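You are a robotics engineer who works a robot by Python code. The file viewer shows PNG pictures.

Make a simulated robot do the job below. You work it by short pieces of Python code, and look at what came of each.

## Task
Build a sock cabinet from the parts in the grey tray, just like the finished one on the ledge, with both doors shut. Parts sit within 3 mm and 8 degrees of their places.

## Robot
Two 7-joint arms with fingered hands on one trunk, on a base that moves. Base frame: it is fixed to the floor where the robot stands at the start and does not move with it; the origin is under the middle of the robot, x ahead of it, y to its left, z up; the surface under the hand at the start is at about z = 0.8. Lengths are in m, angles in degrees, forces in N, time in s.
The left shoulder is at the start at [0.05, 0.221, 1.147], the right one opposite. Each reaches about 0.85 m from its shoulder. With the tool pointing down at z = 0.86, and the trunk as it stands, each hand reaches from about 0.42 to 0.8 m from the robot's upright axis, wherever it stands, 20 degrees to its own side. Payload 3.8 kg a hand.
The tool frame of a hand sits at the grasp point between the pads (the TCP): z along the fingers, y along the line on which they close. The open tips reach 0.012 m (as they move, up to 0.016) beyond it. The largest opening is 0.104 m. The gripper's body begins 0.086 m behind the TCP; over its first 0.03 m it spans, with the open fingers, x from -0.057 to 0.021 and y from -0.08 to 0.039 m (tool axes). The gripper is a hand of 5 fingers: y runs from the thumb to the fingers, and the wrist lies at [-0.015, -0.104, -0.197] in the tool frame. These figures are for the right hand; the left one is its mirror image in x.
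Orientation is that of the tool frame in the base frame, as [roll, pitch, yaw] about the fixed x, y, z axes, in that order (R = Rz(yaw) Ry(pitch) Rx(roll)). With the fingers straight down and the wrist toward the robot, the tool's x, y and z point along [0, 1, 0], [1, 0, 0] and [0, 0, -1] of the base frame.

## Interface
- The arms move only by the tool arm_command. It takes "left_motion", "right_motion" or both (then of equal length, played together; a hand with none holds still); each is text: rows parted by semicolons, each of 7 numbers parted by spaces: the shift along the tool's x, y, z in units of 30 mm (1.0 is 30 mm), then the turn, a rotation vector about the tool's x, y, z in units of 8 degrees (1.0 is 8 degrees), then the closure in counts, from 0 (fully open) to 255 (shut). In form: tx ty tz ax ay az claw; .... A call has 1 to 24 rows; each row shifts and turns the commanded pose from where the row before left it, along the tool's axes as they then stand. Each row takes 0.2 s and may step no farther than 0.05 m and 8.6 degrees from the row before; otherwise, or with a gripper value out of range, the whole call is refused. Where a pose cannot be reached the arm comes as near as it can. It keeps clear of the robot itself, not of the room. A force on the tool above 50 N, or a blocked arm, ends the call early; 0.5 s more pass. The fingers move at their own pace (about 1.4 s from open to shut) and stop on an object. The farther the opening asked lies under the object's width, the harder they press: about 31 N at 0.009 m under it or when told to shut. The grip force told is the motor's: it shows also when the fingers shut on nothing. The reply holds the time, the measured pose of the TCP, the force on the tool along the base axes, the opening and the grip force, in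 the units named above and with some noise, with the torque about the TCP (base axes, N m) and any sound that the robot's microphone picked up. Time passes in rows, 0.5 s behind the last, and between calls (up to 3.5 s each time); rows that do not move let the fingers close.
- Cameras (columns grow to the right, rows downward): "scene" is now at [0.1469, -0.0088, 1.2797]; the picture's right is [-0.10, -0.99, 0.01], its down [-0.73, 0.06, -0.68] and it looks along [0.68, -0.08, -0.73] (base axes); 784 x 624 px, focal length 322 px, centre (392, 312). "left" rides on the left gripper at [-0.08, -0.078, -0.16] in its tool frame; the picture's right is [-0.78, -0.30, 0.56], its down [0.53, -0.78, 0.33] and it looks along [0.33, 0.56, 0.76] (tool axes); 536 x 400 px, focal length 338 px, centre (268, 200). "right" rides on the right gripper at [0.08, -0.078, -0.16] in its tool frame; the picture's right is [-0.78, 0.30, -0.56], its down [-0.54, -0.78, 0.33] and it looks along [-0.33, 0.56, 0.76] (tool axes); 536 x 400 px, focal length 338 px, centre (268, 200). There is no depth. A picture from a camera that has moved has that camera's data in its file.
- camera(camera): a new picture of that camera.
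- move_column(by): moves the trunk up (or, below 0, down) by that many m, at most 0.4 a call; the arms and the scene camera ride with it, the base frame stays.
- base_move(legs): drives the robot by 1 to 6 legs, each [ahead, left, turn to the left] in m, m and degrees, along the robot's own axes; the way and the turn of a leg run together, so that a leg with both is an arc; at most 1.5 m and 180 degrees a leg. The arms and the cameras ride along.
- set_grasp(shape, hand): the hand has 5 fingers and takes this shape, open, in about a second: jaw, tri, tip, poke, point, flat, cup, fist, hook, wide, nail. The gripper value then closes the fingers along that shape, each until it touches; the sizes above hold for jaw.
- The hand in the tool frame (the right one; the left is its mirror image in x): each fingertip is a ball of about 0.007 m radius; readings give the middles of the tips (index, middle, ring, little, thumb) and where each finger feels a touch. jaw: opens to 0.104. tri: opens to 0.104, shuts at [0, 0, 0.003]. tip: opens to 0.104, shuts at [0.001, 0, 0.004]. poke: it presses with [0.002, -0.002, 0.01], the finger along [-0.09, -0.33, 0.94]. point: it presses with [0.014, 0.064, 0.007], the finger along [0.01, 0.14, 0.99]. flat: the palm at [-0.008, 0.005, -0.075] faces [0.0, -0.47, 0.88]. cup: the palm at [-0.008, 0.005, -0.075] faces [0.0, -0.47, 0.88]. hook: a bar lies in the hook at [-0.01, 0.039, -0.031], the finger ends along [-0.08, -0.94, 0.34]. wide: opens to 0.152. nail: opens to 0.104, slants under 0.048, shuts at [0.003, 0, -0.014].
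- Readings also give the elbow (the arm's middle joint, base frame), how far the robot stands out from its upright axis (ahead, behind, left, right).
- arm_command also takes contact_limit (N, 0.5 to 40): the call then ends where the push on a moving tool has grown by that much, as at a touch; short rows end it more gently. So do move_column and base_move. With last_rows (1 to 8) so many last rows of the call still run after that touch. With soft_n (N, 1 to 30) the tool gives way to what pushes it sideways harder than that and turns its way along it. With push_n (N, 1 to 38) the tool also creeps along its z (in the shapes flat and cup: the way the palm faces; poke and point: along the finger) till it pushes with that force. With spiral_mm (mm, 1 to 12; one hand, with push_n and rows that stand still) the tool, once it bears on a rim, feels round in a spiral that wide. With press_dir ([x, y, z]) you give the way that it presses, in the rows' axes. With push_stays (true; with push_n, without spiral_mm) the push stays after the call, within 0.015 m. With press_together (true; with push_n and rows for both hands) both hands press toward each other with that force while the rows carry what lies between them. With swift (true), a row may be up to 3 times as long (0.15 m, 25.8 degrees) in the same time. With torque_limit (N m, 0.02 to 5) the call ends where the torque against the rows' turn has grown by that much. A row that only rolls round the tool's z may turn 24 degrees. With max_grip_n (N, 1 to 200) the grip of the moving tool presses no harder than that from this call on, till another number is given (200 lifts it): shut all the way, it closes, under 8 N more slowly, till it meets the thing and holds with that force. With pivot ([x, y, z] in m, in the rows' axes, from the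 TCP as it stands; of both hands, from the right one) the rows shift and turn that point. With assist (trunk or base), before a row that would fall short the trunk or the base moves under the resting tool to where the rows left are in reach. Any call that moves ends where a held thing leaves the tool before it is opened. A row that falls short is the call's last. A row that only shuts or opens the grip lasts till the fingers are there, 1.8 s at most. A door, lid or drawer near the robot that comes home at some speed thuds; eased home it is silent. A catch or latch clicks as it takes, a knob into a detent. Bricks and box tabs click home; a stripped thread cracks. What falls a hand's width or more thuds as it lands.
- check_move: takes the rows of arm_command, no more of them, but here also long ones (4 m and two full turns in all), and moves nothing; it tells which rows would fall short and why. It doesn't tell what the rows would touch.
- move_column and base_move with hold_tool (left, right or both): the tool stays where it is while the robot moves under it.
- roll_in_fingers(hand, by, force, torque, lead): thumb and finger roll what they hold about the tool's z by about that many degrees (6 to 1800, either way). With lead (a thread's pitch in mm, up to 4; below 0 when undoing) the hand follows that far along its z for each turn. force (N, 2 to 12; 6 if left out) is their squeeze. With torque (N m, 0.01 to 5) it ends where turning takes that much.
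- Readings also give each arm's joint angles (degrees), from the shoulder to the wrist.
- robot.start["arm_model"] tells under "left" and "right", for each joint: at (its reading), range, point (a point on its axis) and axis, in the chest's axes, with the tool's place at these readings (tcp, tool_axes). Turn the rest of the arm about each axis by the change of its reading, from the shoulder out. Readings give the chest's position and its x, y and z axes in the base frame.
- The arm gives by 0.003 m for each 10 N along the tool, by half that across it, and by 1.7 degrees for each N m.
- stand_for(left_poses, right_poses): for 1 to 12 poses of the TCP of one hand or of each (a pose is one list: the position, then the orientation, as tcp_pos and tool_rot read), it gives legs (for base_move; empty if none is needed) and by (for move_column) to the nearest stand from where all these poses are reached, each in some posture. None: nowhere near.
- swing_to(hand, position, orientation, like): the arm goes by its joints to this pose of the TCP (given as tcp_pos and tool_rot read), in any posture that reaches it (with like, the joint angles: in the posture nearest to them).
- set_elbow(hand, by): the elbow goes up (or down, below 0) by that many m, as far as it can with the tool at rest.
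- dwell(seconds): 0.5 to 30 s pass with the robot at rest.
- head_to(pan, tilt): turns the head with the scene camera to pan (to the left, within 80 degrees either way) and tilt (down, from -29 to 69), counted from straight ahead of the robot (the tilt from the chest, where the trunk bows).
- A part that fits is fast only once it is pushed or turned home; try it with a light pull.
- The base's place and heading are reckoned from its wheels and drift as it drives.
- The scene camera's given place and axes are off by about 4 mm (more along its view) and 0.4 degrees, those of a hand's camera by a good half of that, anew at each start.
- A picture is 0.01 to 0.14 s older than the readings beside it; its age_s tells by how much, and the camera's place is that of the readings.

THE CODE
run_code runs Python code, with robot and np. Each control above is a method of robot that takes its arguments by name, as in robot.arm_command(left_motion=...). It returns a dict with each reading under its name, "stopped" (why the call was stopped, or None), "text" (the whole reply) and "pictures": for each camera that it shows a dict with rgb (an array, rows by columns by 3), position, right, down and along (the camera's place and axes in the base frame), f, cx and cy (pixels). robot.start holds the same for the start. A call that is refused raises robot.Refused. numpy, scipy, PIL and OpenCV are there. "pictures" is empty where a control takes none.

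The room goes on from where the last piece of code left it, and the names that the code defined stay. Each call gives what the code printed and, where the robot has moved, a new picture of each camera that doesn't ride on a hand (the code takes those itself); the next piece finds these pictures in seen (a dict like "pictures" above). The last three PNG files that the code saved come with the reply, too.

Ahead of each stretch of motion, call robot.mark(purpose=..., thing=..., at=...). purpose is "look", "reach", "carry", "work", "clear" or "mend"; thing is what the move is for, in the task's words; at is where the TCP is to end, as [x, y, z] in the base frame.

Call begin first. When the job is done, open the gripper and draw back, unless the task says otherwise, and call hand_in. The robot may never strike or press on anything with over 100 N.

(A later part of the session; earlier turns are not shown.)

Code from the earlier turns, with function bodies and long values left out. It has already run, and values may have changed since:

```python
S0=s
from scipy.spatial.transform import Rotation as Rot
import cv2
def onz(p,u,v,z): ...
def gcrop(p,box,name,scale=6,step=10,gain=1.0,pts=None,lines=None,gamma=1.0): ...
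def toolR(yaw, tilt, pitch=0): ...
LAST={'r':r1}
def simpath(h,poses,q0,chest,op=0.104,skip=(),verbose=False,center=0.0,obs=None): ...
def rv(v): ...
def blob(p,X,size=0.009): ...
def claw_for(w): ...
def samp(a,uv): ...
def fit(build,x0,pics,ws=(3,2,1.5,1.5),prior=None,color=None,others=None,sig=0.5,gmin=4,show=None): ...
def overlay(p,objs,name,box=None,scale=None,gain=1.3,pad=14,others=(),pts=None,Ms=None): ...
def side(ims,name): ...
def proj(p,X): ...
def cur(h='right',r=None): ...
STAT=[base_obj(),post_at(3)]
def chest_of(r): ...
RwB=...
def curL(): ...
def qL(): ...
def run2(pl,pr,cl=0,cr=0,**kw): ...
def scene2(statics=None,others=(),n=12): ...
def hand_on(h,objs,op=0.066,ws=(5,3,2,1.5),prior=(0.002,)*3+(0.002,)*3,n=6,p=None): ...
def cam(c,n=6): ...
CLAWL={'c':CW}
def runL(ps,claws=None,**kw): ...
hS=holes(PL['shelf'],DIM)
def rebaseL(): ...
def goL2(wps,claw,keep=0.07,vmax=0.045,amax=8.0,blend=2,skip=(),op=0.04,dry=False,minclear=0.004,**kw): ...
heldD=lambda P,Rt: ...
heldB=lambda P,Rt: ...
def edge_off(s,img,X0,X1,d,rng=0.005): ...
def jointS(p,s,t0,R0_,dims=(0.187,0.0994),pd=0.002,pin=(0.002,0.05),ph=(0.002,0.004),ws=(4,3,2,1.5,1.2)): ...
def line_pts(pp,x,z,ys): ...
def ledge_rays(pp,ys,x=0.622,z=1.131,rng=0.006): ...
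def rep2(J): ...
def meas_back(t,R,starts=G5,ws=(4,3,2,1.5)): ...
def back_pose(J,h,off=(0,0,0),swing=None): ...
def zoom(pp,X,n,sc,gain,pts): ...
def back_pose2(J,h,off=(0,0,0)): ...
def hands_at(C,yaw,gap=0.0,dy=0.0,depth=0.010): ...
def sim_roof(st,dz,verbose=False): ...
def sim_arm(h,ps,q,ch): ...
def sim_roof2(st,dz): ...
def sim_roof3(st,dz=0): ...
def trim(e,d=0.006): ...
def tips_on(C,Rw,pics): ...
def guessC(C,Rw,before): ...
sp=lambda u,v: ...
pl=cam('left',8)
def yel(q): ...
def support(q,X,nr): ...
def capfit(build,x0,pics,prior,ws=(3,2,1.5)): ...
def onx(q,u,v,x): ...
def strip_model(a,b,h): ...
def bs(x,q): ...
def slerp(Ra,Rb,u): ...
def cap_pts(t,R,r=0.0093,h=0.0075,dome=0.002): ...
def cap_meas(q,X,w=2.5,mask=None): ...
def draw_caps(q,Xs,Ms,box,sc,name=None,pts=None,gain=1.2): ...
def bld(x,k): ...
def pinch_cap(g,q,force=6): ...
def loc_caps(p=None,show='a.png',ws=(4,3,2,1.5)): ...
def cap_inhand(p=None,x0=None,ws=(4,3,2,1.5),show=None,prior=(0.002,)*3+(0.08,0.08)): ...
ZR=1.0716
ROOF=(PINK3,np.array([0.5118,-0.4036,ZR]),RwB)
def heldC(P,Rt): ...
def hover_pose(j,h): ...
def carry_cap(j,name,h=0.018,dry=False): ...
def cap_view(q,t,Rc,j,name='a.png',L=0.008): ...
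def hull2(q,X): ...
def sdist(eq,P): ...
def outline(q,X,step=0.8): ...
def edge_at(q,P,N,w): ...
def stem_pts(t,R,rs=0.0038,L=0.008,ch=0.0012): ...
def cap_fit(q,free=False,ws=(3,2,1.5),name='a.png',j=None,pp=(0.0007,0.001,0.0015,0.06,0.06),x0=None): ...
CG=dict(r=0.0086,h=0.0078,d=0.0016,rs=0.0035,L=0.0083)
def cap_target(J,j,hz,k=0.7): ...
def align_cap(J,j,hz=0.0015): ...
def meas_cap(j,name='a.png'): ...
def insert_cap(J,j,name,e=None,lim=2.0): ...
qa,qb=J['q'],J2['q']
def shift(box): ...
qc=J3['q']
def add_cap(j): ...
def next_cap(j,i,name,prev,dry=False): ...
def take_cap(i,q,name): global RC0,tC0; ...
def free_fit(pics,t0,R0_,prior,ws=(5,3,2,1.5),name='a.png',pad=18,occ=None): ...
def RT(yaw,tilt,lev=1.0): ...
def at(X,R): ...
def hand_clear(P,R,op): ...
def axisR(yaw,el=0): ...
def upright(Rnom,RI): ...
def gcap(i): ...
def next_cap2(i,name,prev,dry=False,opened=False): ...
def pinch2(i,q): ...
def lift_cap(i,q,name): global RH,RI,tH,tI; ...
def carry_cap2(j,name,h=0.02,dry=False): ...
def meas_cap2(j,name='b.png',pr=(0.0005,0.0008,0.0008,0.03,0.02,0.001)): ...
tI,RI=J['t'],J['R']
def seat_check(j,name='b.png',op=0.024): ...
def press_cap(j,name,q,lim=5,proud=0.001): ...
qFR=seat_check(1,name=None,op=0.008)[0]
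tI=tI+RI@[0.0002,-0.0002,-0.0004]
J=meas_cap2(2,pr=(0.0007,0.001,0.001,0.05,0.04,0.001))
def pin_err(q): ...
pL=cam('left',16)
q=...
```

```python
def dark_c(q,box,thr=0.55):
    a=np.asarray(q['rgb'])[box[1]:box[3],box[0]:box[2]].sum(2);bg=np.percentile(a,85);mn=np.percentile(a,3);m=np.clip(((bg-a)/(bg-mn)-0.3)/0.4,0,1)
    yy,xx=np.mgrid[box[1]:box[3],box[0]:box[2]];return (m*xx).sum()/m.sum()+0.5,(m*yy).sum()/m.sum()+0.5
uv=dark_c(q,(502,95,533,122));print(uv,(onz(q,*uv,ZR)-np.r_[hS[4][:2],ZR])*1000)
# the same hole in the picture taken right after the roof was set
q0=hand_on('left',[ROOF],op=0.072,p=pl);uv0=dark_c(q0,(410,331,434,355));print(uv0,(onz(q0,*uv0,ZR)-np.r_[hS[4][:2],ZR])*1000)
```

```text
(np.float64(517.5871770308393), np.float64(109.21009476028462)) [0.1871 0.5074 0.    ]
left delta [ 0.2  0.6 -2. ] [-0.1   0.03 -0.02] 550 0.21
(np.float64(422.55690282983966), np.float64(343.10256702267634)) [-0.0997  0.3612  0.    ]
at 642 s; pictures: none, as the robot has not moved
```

```python
J['q']=q;tI,RI=J['t'],J['R']
r=align_cap(J,2,hz=0.002);J=meas_cap2(2,name='a.png');tI,RI=J['t'],J['R'];e=(J['e']+J['e0'])/2+[-0.0002,-0.0001,0]
if np.abs(e[:2]).max()<0.0015 and r['stopped'] is None:
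    r=insert_cap(J,2,"fourth yellow cap",e=e,lim=2.0);J=meas_cap2(2)
```

```text
t 643.7 stop None | left [0.5706, -0.2945, 1.0912] [179.9, -30.7, 18.6] F [0.7, -0.9, -0.1] w 0.0146 g 2.9 q [92.6, 19.7, -91.9, 103.1, 55.4, -54.3, 7.2]
    left_touch: [[-0.0011, 0.0081, 0.0035], -, -, -, [0.0006, -0.009, 0.0026]]
left delta [ 1.1 -1.  -1. ] [0.14 0.06 0.12] 822 0.41
head middle [ 0.5689 -0.3004  1.0856] axis [0.003 0.005 1.   ] sd [0.4 0.1 0.3] [0.8 0.8 0.1] [71, 23]
stem end - hole [0.3 0.1 1.7] by the earlier in-hand pose [0.6 0.4 1.8]
t 645.5 stop stopped in row 6 (left hand): the force on the tool changed by as much as was asked; the commanded pose now lies on the row's line, as far along as the tool got | left [0.57, -0.2964, 1.0846] [179.7, -30.7, 18.7] F [0.6, 0.2, 1.1] w 0.0149 g 2.9 q [91.8, 19.5, -92.4, 103.0, 54.2, -53.9, 7.7]
    left_touch: [[-0.0013, 0.0103, 0.006], -, -, -, [0.0002, -0.0085, 0.0025]]
above home mm 3.6
left delta [ 1.  -0.5 -2.4] [ 0.02  0.03 -0.12] 832 0.32
head middle [ 0.5693 -0.3012  1.0785] axis [-0.035 -0.004  0.999] sd [0.5 0.1 0.3] [1.1 0.9 0.1] [69, 0]
stem end - hole [ 1.2 -0.6 -5.4] by the earlier in-hand pose [ 0.9 -0.8 -6. ]
at 645 s; pictures: scene, a.png, b.png
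```

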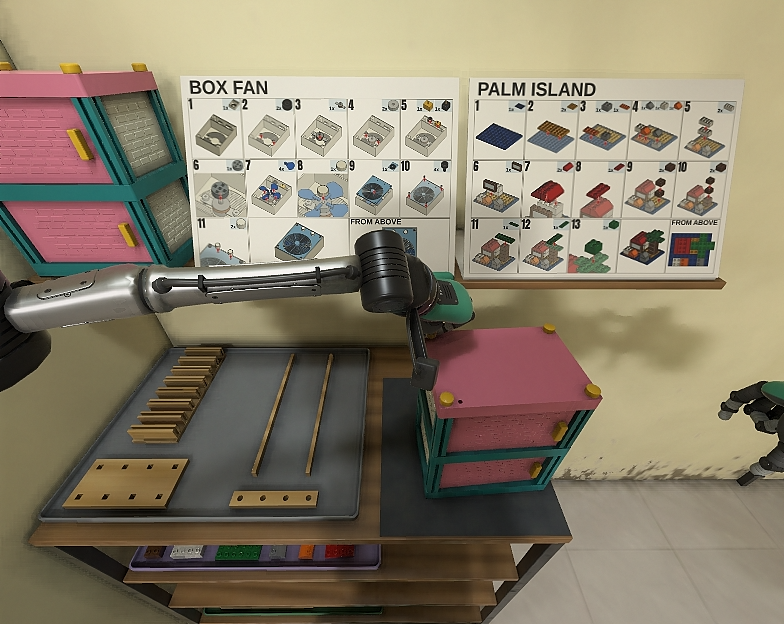

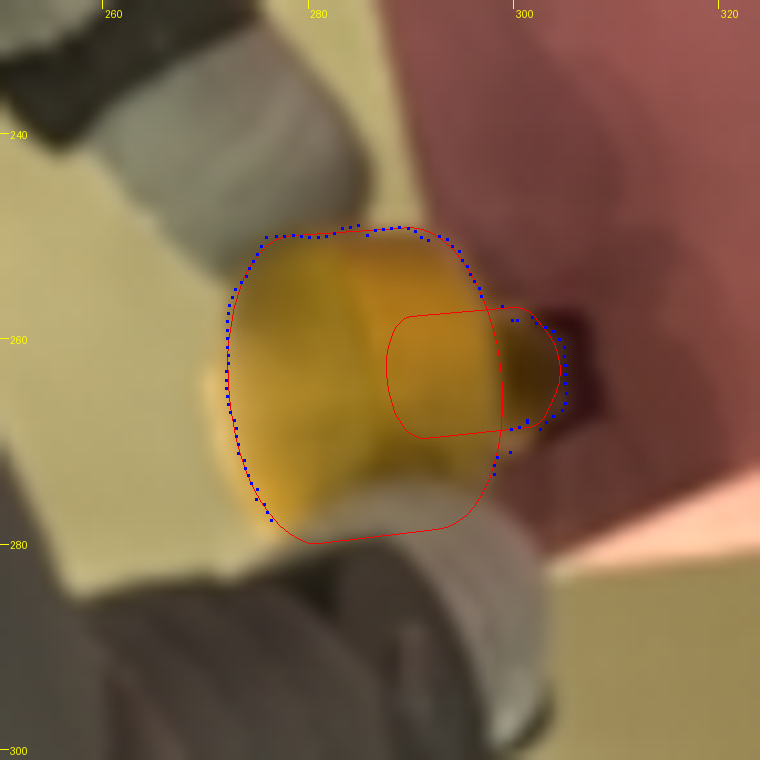

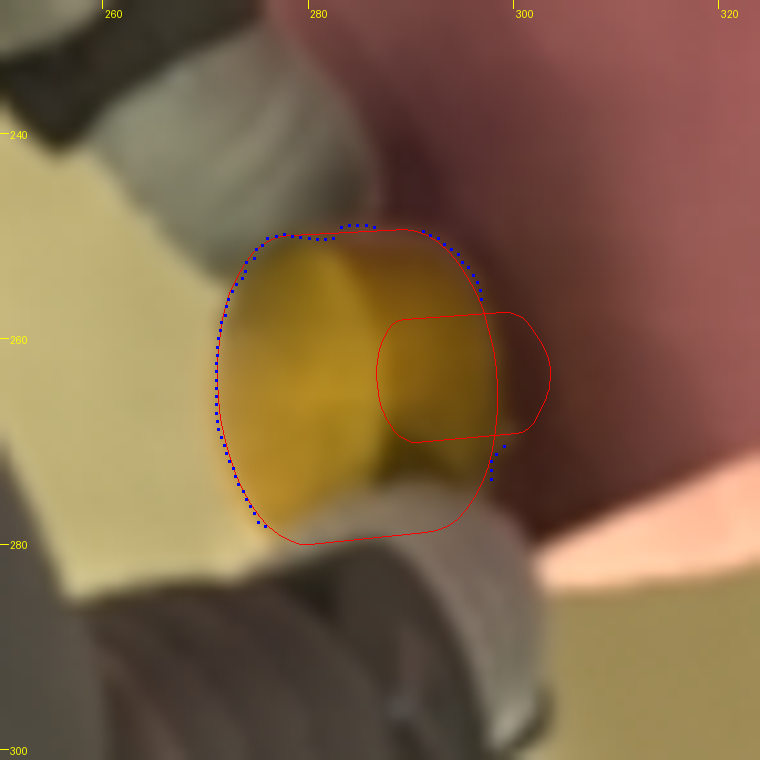

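```python
r=runL([curL()]*3,claw_for(0.022))
q,t2=seat_check(2,'a.png')
if t2[2]-ZR<0.0035 and 'snap' not in r['text']:
    r=press_cap(2,"fourth yellow cap",q,proud=max(0.001,t2[2]-ZR));q,t2=seat_check(2,op=0.008)
```

```text
t 646.9 stop None | left [0.5695, -0.2955, 1.0852] [179.7, -30.7, 18.7] F [0.4, -0.3, 0.6] w 0.0215 g 0.1 q [91.8, 19.6, -92.4, 103.1, 54.2, -53.9, 7.6]
    left_mean force: [0.11, 0.07, 1.13] | left_touch: [[-0.0032, 0.0185, 0.0122], -, -, -, -]
left delta [ 1.4 -0.1 -1.3] [ 0.07  0.02 -0.13] 855 0.3
head middle [ 0.5686 -0.3004  1.0772] axis [0.012 0.016 1.   ] sd [0.4 0.1 0.2] [0.8 0.8 0.1] [102, 0]
underside above roof mm 1.6
t 648.1 stop None | left [0.5697, -0.2948, 1.0974] [179.9, -30.7, 18.6] F [0.2, 0.2, 0.1] w 0.0081 g 2.1 q [92.8, 19.6, -91.3, 103.1, 56.0, -54.9, 6.9]
t 649.6 stop stopped in row 5 (left hand): the force on the tool changed by as much as was asked; the commanded pose now lies on the row's line, as far along as the tool got | left [0.5695, -0.2954, 1.092] [179.9, -30.6, 18.6] F [-0.4, 0.9, -0.1] w 0.0034 g 0.1 q [92.3, 19.8, -91.5, 103.4, 55.3, -54.8, 7.2]
left delta [ 1.3  0.4 -1.4] [0.07 0.06 0.06] 801 0.38
head middle [ 0.5686 -0.2999  1.0775] axis [-0.004 -0.005  1.   ] sd [0.4 0.1 0.3] [0.9 0.9 0.1] [68, 0]
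underside above roof mm 1.9
at 650 s; pictures: scene, a.png, b.png
```

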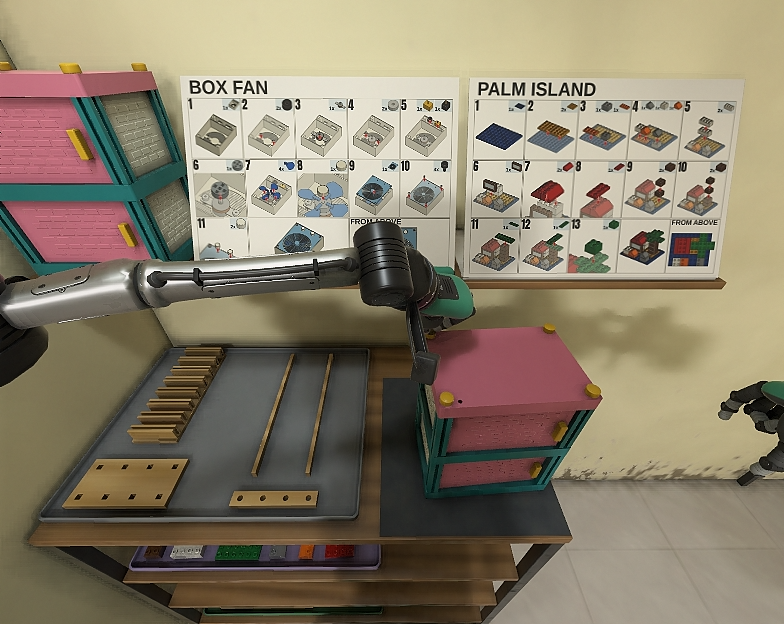

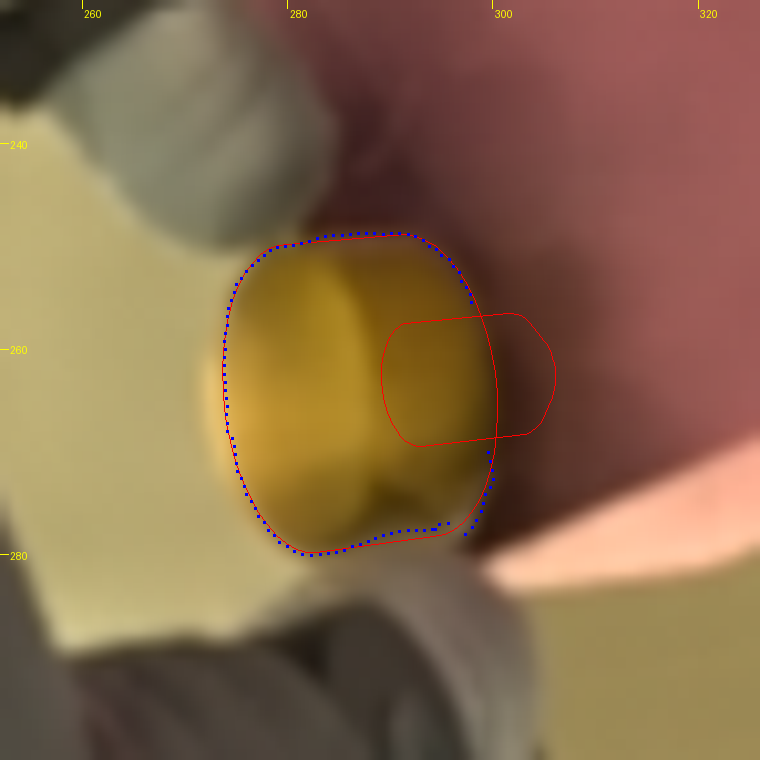

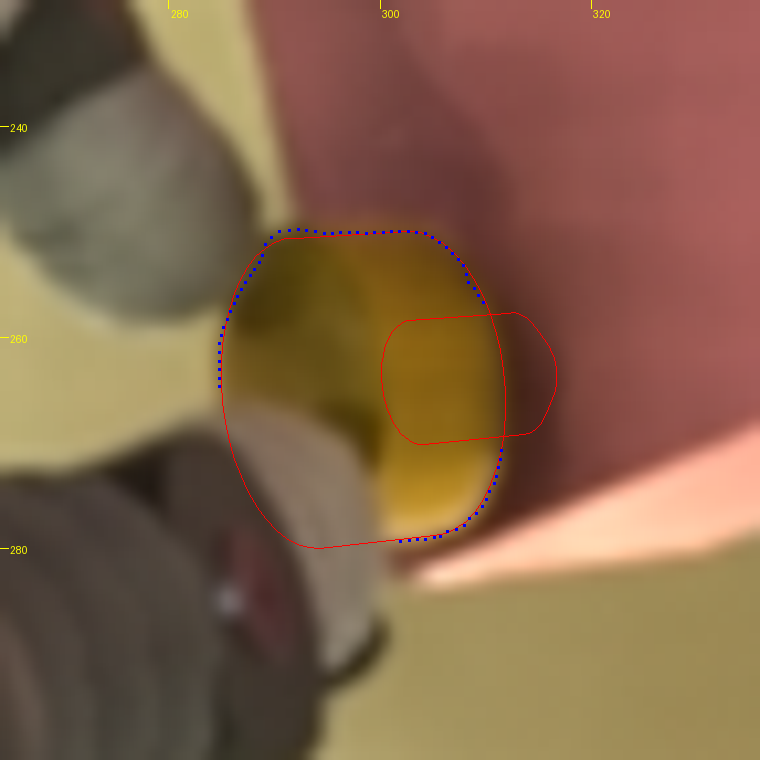

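```python
P,R=curL();robot.mark(purpose="work",thing="press the fourth yellow cap home",at=[float(v) for v in P-[0,0,0.003]])
r=runL([(P-[0,0,z],R) for z in (0.0015,0.003,0.0045,0.006,0.0075,0.009)],contact_limit=10);q,t2=seat_check(2,op=0.008)
```

```text
t 651.3 stop None | left [0.5686, -0.2974, 1.0889] [179.3, -30.9, 18.8] F [0.1, -0.3, 8.9] w 0.0031 g 0.1 q [91.6, 19.7, -91.7, 103.4, 54.0, -54.4, 7.6]
    left_touch: [[-0.0026, 0.0068, 0.0081], -, -, -, [-0.0011, -0.0071, 0.0078]] | heard: snap
left delta [ 1.3 -0.3 -2.7] [-0.05  0.02 -0.13] 820 0.3
head middle [ 0.5687 -0.2999  1.0761] axis [-0.002  0.     1.   ] sd [0.4 0.1 0.3] [0.9 0.9 0.1] [49, 0]
underside above roof mm 0.5
at 651 s; pictures: scene, b.png
```

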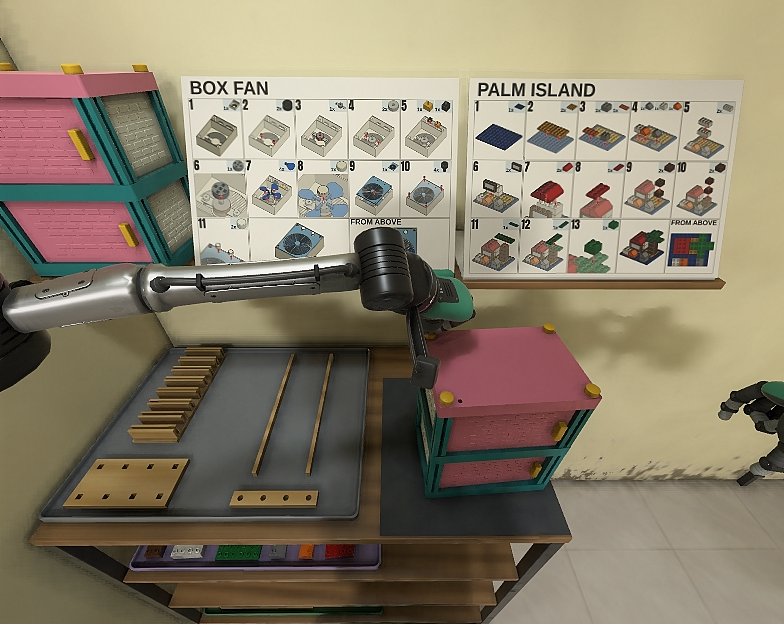

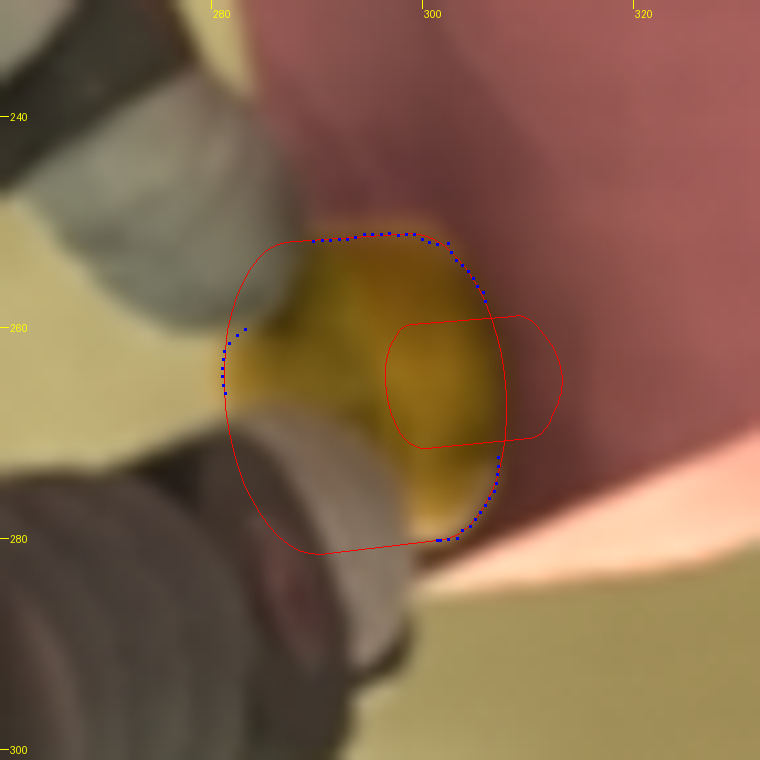

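```python
add_cap(2);rebaseL();P,R=curL();Pe=np.array([0.455,-0.135,1.03]);Re=toolR(-80,28)
wps=[(P+[0,0,0.018],R,0.009),(P+[-0.025,0.05,0.026],R,0.03),(np.array([0.49,-0.17,1.08]),Re,0.035),(Pe,Re,0.03)]
ps=goL2(wps,0,keep=0.06,blend=1.6,op=0.104,dry=True)
print(simpath('left',ps[4:],qL(),chest_of(LAST['r']),op=0.104))
```

```text
rows 11 {'ledge': 0.026, 'back1': 0.029, 'roof': 0.006, 'cap2': 0.017} ('err', np.float64(0.0), 'margin', 10, array([ 85.,  62., -97., 134.,  58., -42., -11.])) held {} every row is in reach
[243, 243, 243, 243, 243, 0, 0, 0, 0, 0, 0]
({'post2_1': 0.046, 'peg2_1': 0.039, 'sideL1': 0.042, 'roof': 0.018, 'cap2': 0.017}, 'err', np.float64(0.0), 'margin', 10, array([ 86.,  61., -97., 134.,  58., -42., -11.]))
at 651 s; pictures: scene
```

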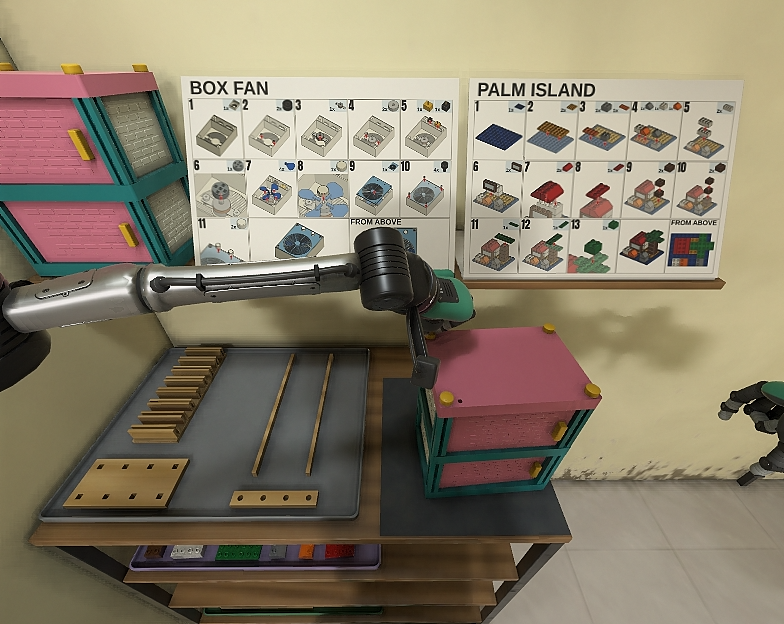

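```python
robot.mark(purpose="clear",thing="sock cabinet",at=[float(v) for v in Pe])
cl=[CLAWL['c']]*5+[0]*(len(ps)-5)
r=run2(ps,[cur()]*len(ps),cl,0);CLAWL['c']=0
qS=scene2(statics=STAT[:10]+[ROOF],n=24);pL=cam('left',16);qL_=hand_on('left',STAT,op=0.104,p=pL,ws=(6,4,2,1.5),prior=(0.003,)*3+(0.002,)*3)
gcrop(qS,(405,315,615,510),'a.png',6,step=20,gain=1.4)
gcrop(qL_,(0,0,536,400),'b.png',2.8,step=50,gain=1.2)
```

```text
t 653.9 stop None | right [0.4393, -0.734, 0.9996] [-180.0, -4.3, 74.6] F [0.1, -0.6, 0.5] w 0.1018 g 0.1 q [83.3, 123.8, -99.6, 120.4, -107.2, 37.5, -152.2]
    right joints allow a turn about the tool's z of: [340.0, -10.0]
t 653.9 stop None | left [0.4574, -0.1298, 1.025] [-180.0, -27.7, 10.6] F [0.0, -0.2, 0.8] w 0.0974 g 0.0 q [84.0, 61.9, -96.3, 134.9, 56.9, -42.1, -10.7]
scene [-0.4  0.1  1.2] [-0.02 -0.01  0.02] 1130 0.21
left delta [ 0.6 -1.2 -0.6] [ 0.04  0.04 -0.08] 1587 0.21
at 657 s; pictures: scene, a.png, b.png
```

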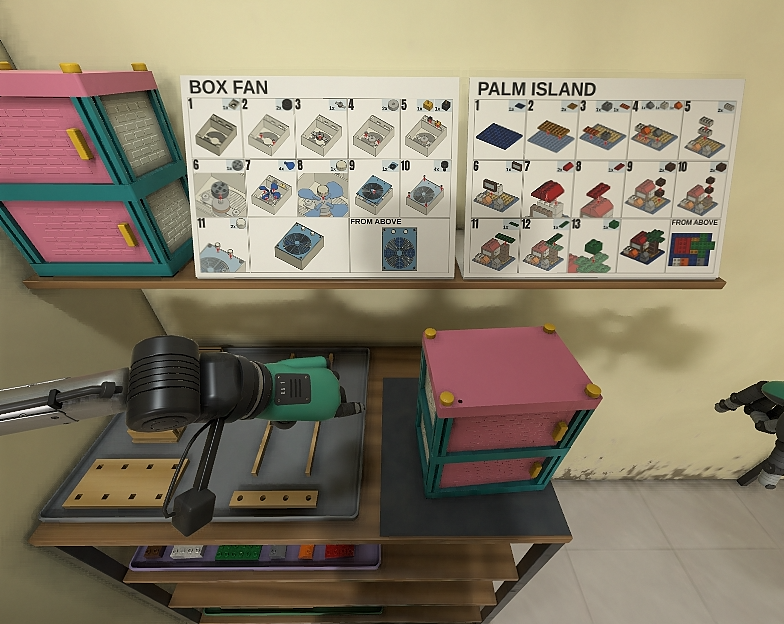

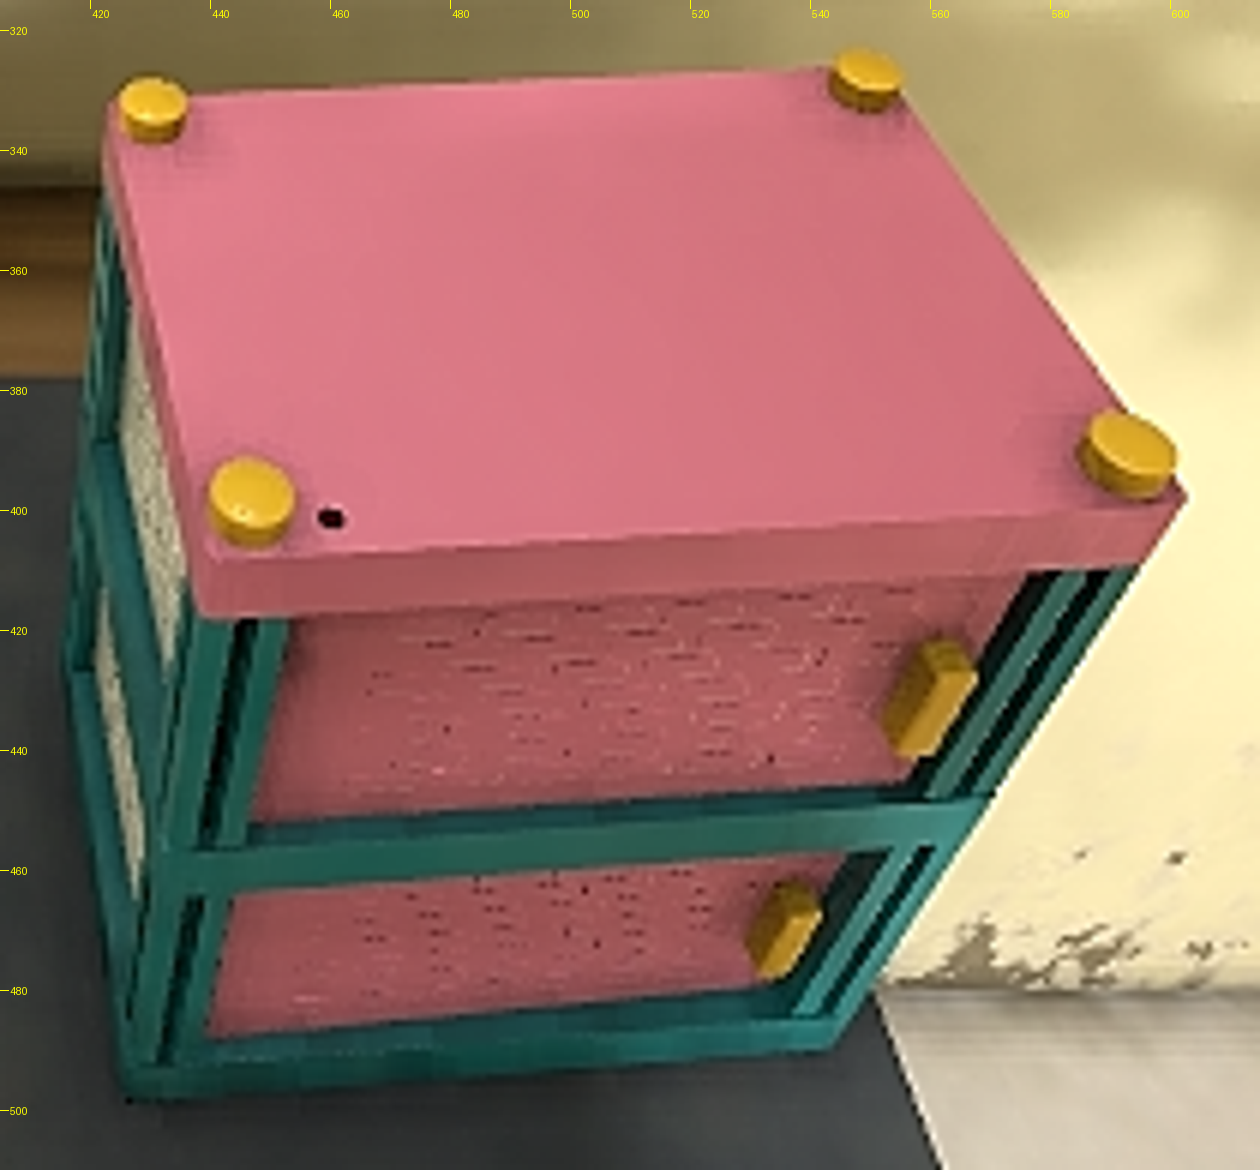

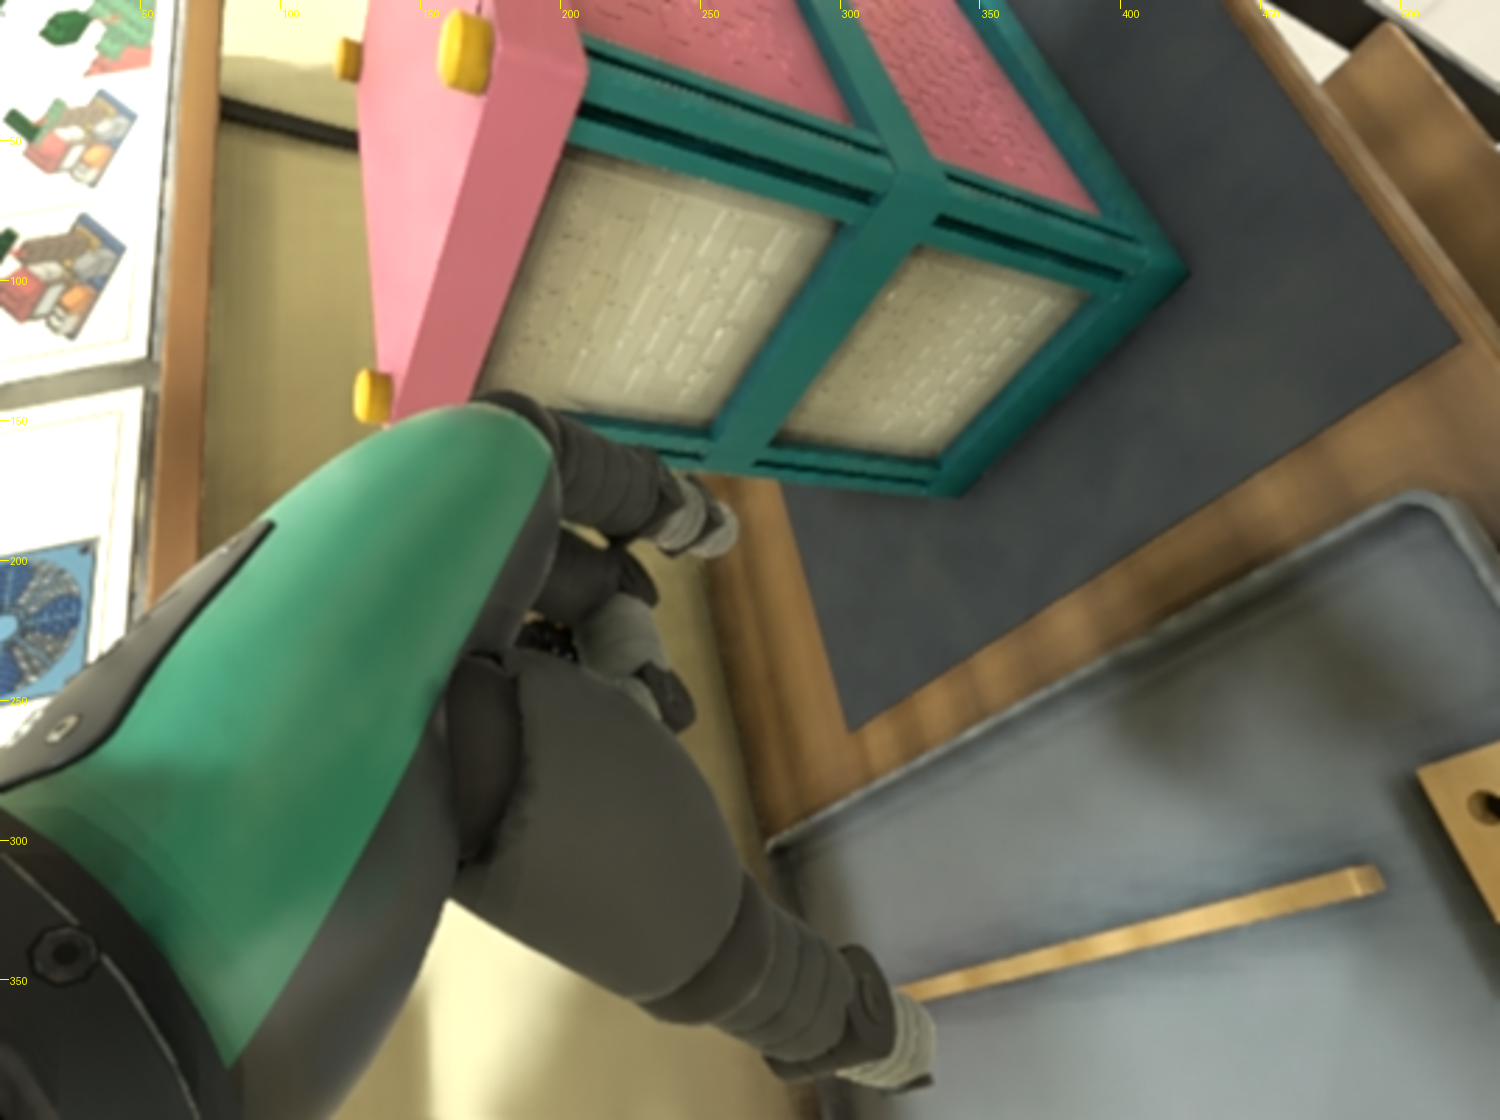

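```python
print(STAT[8][0]['boxes'],len(STAT[8][0]['edges']),np.degrees(Rot.from_matrix(STAT[8][2]).as_rotvec()),np.degrees(Rot.from_matrix(STAT[16][2]).as_rotvec()),STAT[16][0]['boxes'])
pR=cam('right',8);gcrop(pR,(0,0,536,400),'b.png',1.5,step=50)
ims=[overlay(dict(qq,occ=None),[STAT[8],STAT[16]],None,box=bx,scale=sc,gain=1.5,others=[s for i,s in enumerate(STAT) if i not in(8,16)]) for qq,bx,sc in ((qS,(425,405,590,500),5),(qFR,(330,230,536,400),4))]
side(ims,'a.png')
```

```text
[([0, 0, -0.0493], [0.0025, 0.087, 0.0493])] 12 [0.3076 0.2817 4.9637] [0.     0.     4.0122] [([0, 0, -0.0493], [0.0025, 0.087, 0.0493])]
at 659 s; pictures: b.png, a.png
```

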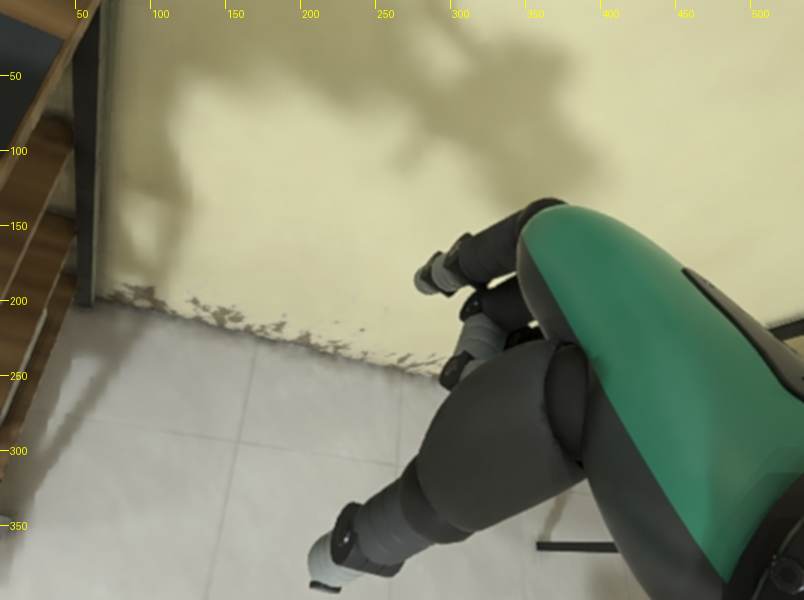

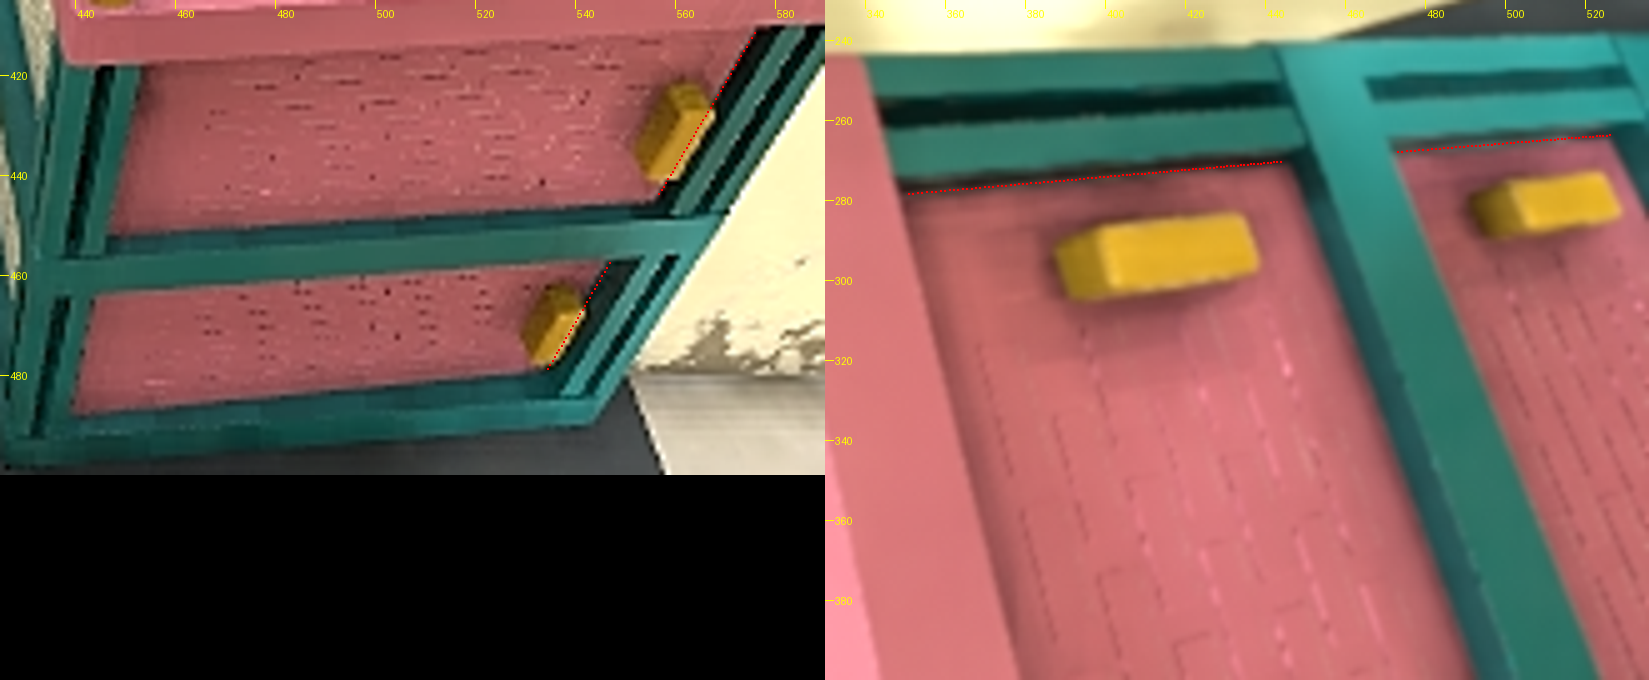

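```python
C0=np.array([0.5118,-0.4036,0])
def trace(q,z,x0,ys,w=0.009,sign=1):
    A=np.asarray(q['rgb']).astype(np.float32);A=cv2.GaussianBlur(A,(0,0),0.5);out=[]
    for y in ys:
        xs=np.linspace(x0-w,x0+w,121);X=C0+np.c_[xs,np.full_like(xs,y),np.zeros_like(xs)]@RwB.T+[0,0,z];uv=proj(q,X);Hh,W=A.shape[:2]
        if uv.min()<2 or uv[:,0].max()>W-2 or uv[:,1].max()>Hh-2: continue
        c=samp(A,uv);pk=c[:,0]-c[:,1];lo,hi=pk[:15].mean(),pk[-15:].mean()
        if hi-lo<25: continue
        k=np.argmax(pk>(lo+hi)/2);out.append((y,xs[k]))
    return np.array(out)
ys=np.linspace(-0.075,0.07,40)
for nm,q in (('scene',qS),('hand FL',qc),('hand FR',qFR),('hand now',qL_)):
    for lv,z in (('lower',0.8291),('upper',0.9506)):
        o=trace(q,z+0.0003,-0.066,ys)
        if len(o)>6:
            k=np.polyfit(o[:,0],o[:,1],1);print(nm,lv,len(o),'y range',o[[0,-1],0].round(3),'angle in (deg)',round(-np.degrees(k[0]),2),'face x at hinge/middle/free mm',[round(np.polyval(k,y)*1000,1) for y in(0.0807,-0.0005,-0.0875)],'rms',round(np.std(o[:,1]-np.polyval(k,o[:,0]))*1000,2))
print('hinge in cabinet axes',RwB.T@(hS[4]-C0),'post',RwB.T@(hS[1]-C0))
```

```text
scene lower 40 y range [-0.075  0.07 ] angle in (deg) 1.05 face x at hinge/middle/free mm [np.float64(-67.6), np.float64(-66.1), np.float64(-64.6)] rms 0.11
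scene upper 40 y range [-0.075  0.07 ] angle in (deg) -0.24 face x at hinge/middle/free mm [np.float64(-67.9), np.float64(-68.3), np.float64(-68.6)] rms 0.09
hand FL lower 40 y range [-0.075  0.07 ] angle in (deg) 0.96 face x at hinge/middle/free mm [np.float64(-67.8), np.float64(-66.5), np.float64(-65.0)] rms 0.1
hand FL upper 40 y range [-0.075  0.07 ] angle in (deg) -0.28 face x at hinge/middle/free mm [np.float64(-68.3), np.float64(-68.7), np.float64(-69.1)] rms 0.13
hand FR upper 20 y range [-0.075 -0.004] angle in (deg) -0.46 face x at hinge/middle/free mm [np.float64(-67.5), np.float64(-68.1), np.float64(-68.8)] rms 0.08
hand now lower 32 y range [-0.056  0.059] angle in (deg) 1.08 face x at hinge/middle/free mm [np.float64(-68.1), np.float64(-66.5), np.float64(-64.9)] rms 0.29
hand now upper 11 y range [0.018 0.055] angle in (deg) -0.06 face x at hinge/middle/free mm [np.float64(-68.4), np.float64(-68.5), np.float64(-68.6)] rms 0.17
hinge in cabinet axes [-0.0657  0.0807  0.9506] post [-0.0638 -0.0988  0.9506]
at 659 s; pictures: none, as the robot has not moved
```

```python
base_objs=STAT[:5]
q0=hand_on('left',STAT[:8],op=0.104,p=pL,ws=(4,2,1.5),prior=(0.003,)*3+(0.002,)*3)
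for nm,k in (('shelf',9),('roof',18)):
    m,t,R_=STAT[k]
    x,info=fit(lambda x,p:[(m,t+x[:3],rv(x[3:])@R_)],np.zeros(6),[q0,qS],ws=(2.5,1.5,1.2),prior=(0.003,)*3+(0.02,)*3,others=[s for i,s in enumerate(STAT) if i!=k])
    print(nm,(x[:3]*1000).round(1),np.degrees(x[3:]).round(2),info['n'],info['med'])
for j in range(4):
    pcs=[dict(qS,cocc=None)]+([dict(qL_,cocc=None)] if j!=1 else [])
    t,Rw=free_fit(pcs,np.r_[hS[j][:2],ZR],np.eye(3),(0.0005,0.0005,0.002,0.03,0.03,0.001),name=None,ws=(3,2,1.5));print('  cap',j,((t-np.r_[hS[j][:2],ZR])*1000).round(1))
side([gcrop(S0,(0,0,784,624),None,1.1,step=0),gcrop(qS,(0,0,784,624),None,1.1,step=0)],'a.png')
```

```text
left delta [ 0.3 -0.9  0. ] [ 0.    0.04 -0.04] 807 0.21
shelf [-0.4  0.3  0.5] [ 0.22  0.09 -0.  ] 415 0.16
roof [-0.   0.2  0.6] [ 0.1  -0.27 -0.03] 505 0.2
head middle [ 0.4418 -0.3096  1.0759] axis [0.016 0.007 1.   ] sd [0.1 0.2 0.1] [0.8 0.7 0.1] [48, 0, 87, 0]
  cap 0 [ 0.5 -0.2  0.3]
head middle [ 0.455  -0.5066  1.0766] axis [-0.013  0.009  1.   ] sd [0.4 0.4 0.5] [1.6 1.6 0.1] [50, 4]
  cap 1 [ 0.1 -0.1  1. ]
head middle [ 0.5686 -0.3006  1.077 ] axis [-0.022  0.027  0.999] sd [0.3 0.2 0.1] [1.1 1.2 0.1] [37, 1, 60, 0]
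  cap 2 [ 0.1 -0.1  1.4]
head middle [ 0.5825 -0.498   1.0748] axis [ 0.013 -0.005  1.   ] sd [0.3 0.3 0.2] [1.6 1.5 0.1] [37, 0, 37, 0]
  cap 3 [ 0.1 -0.3 -0.8]
at 659 s; pictures: a.png
```

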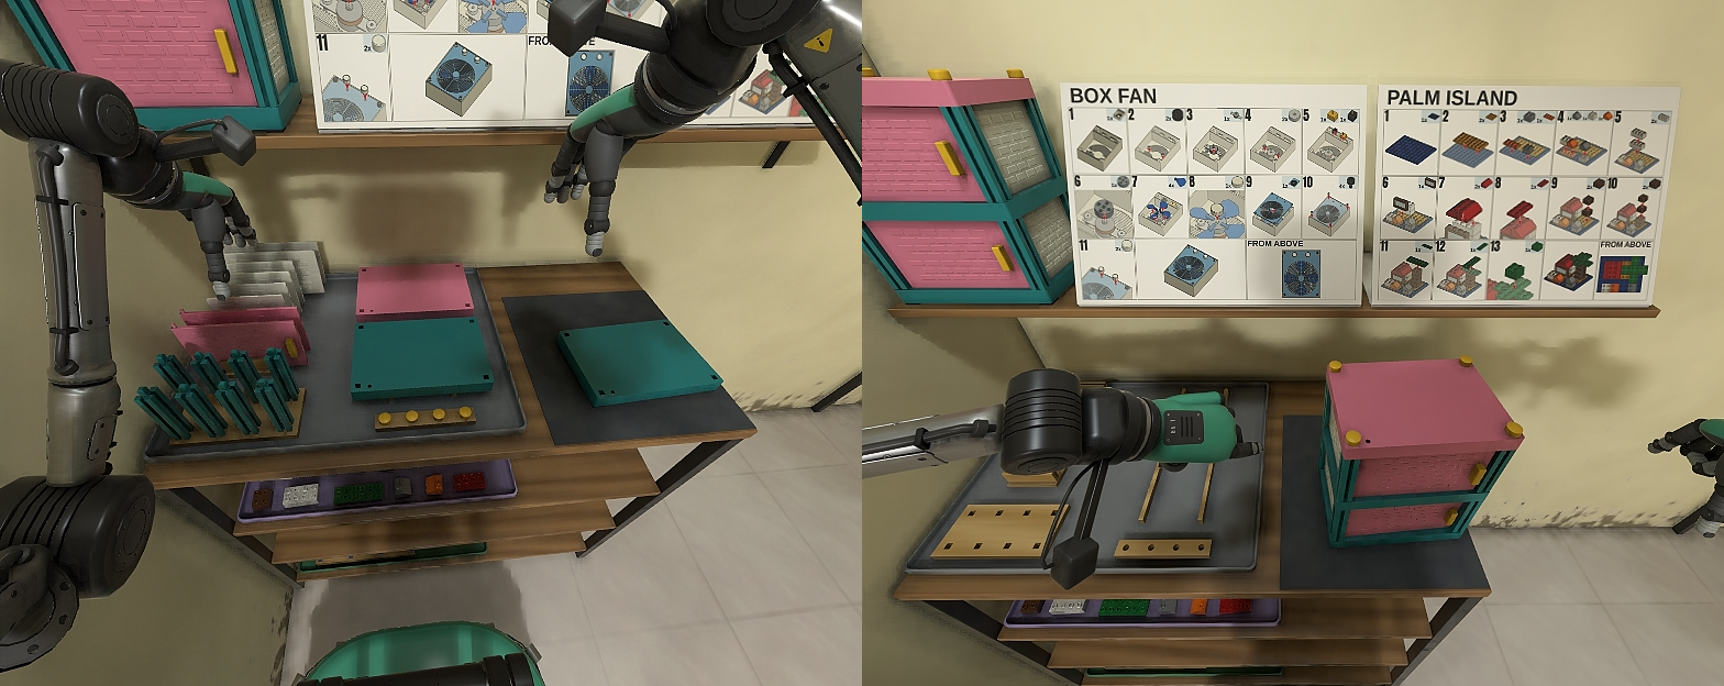

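Request:
hand_in()

```text
Handed in.
```

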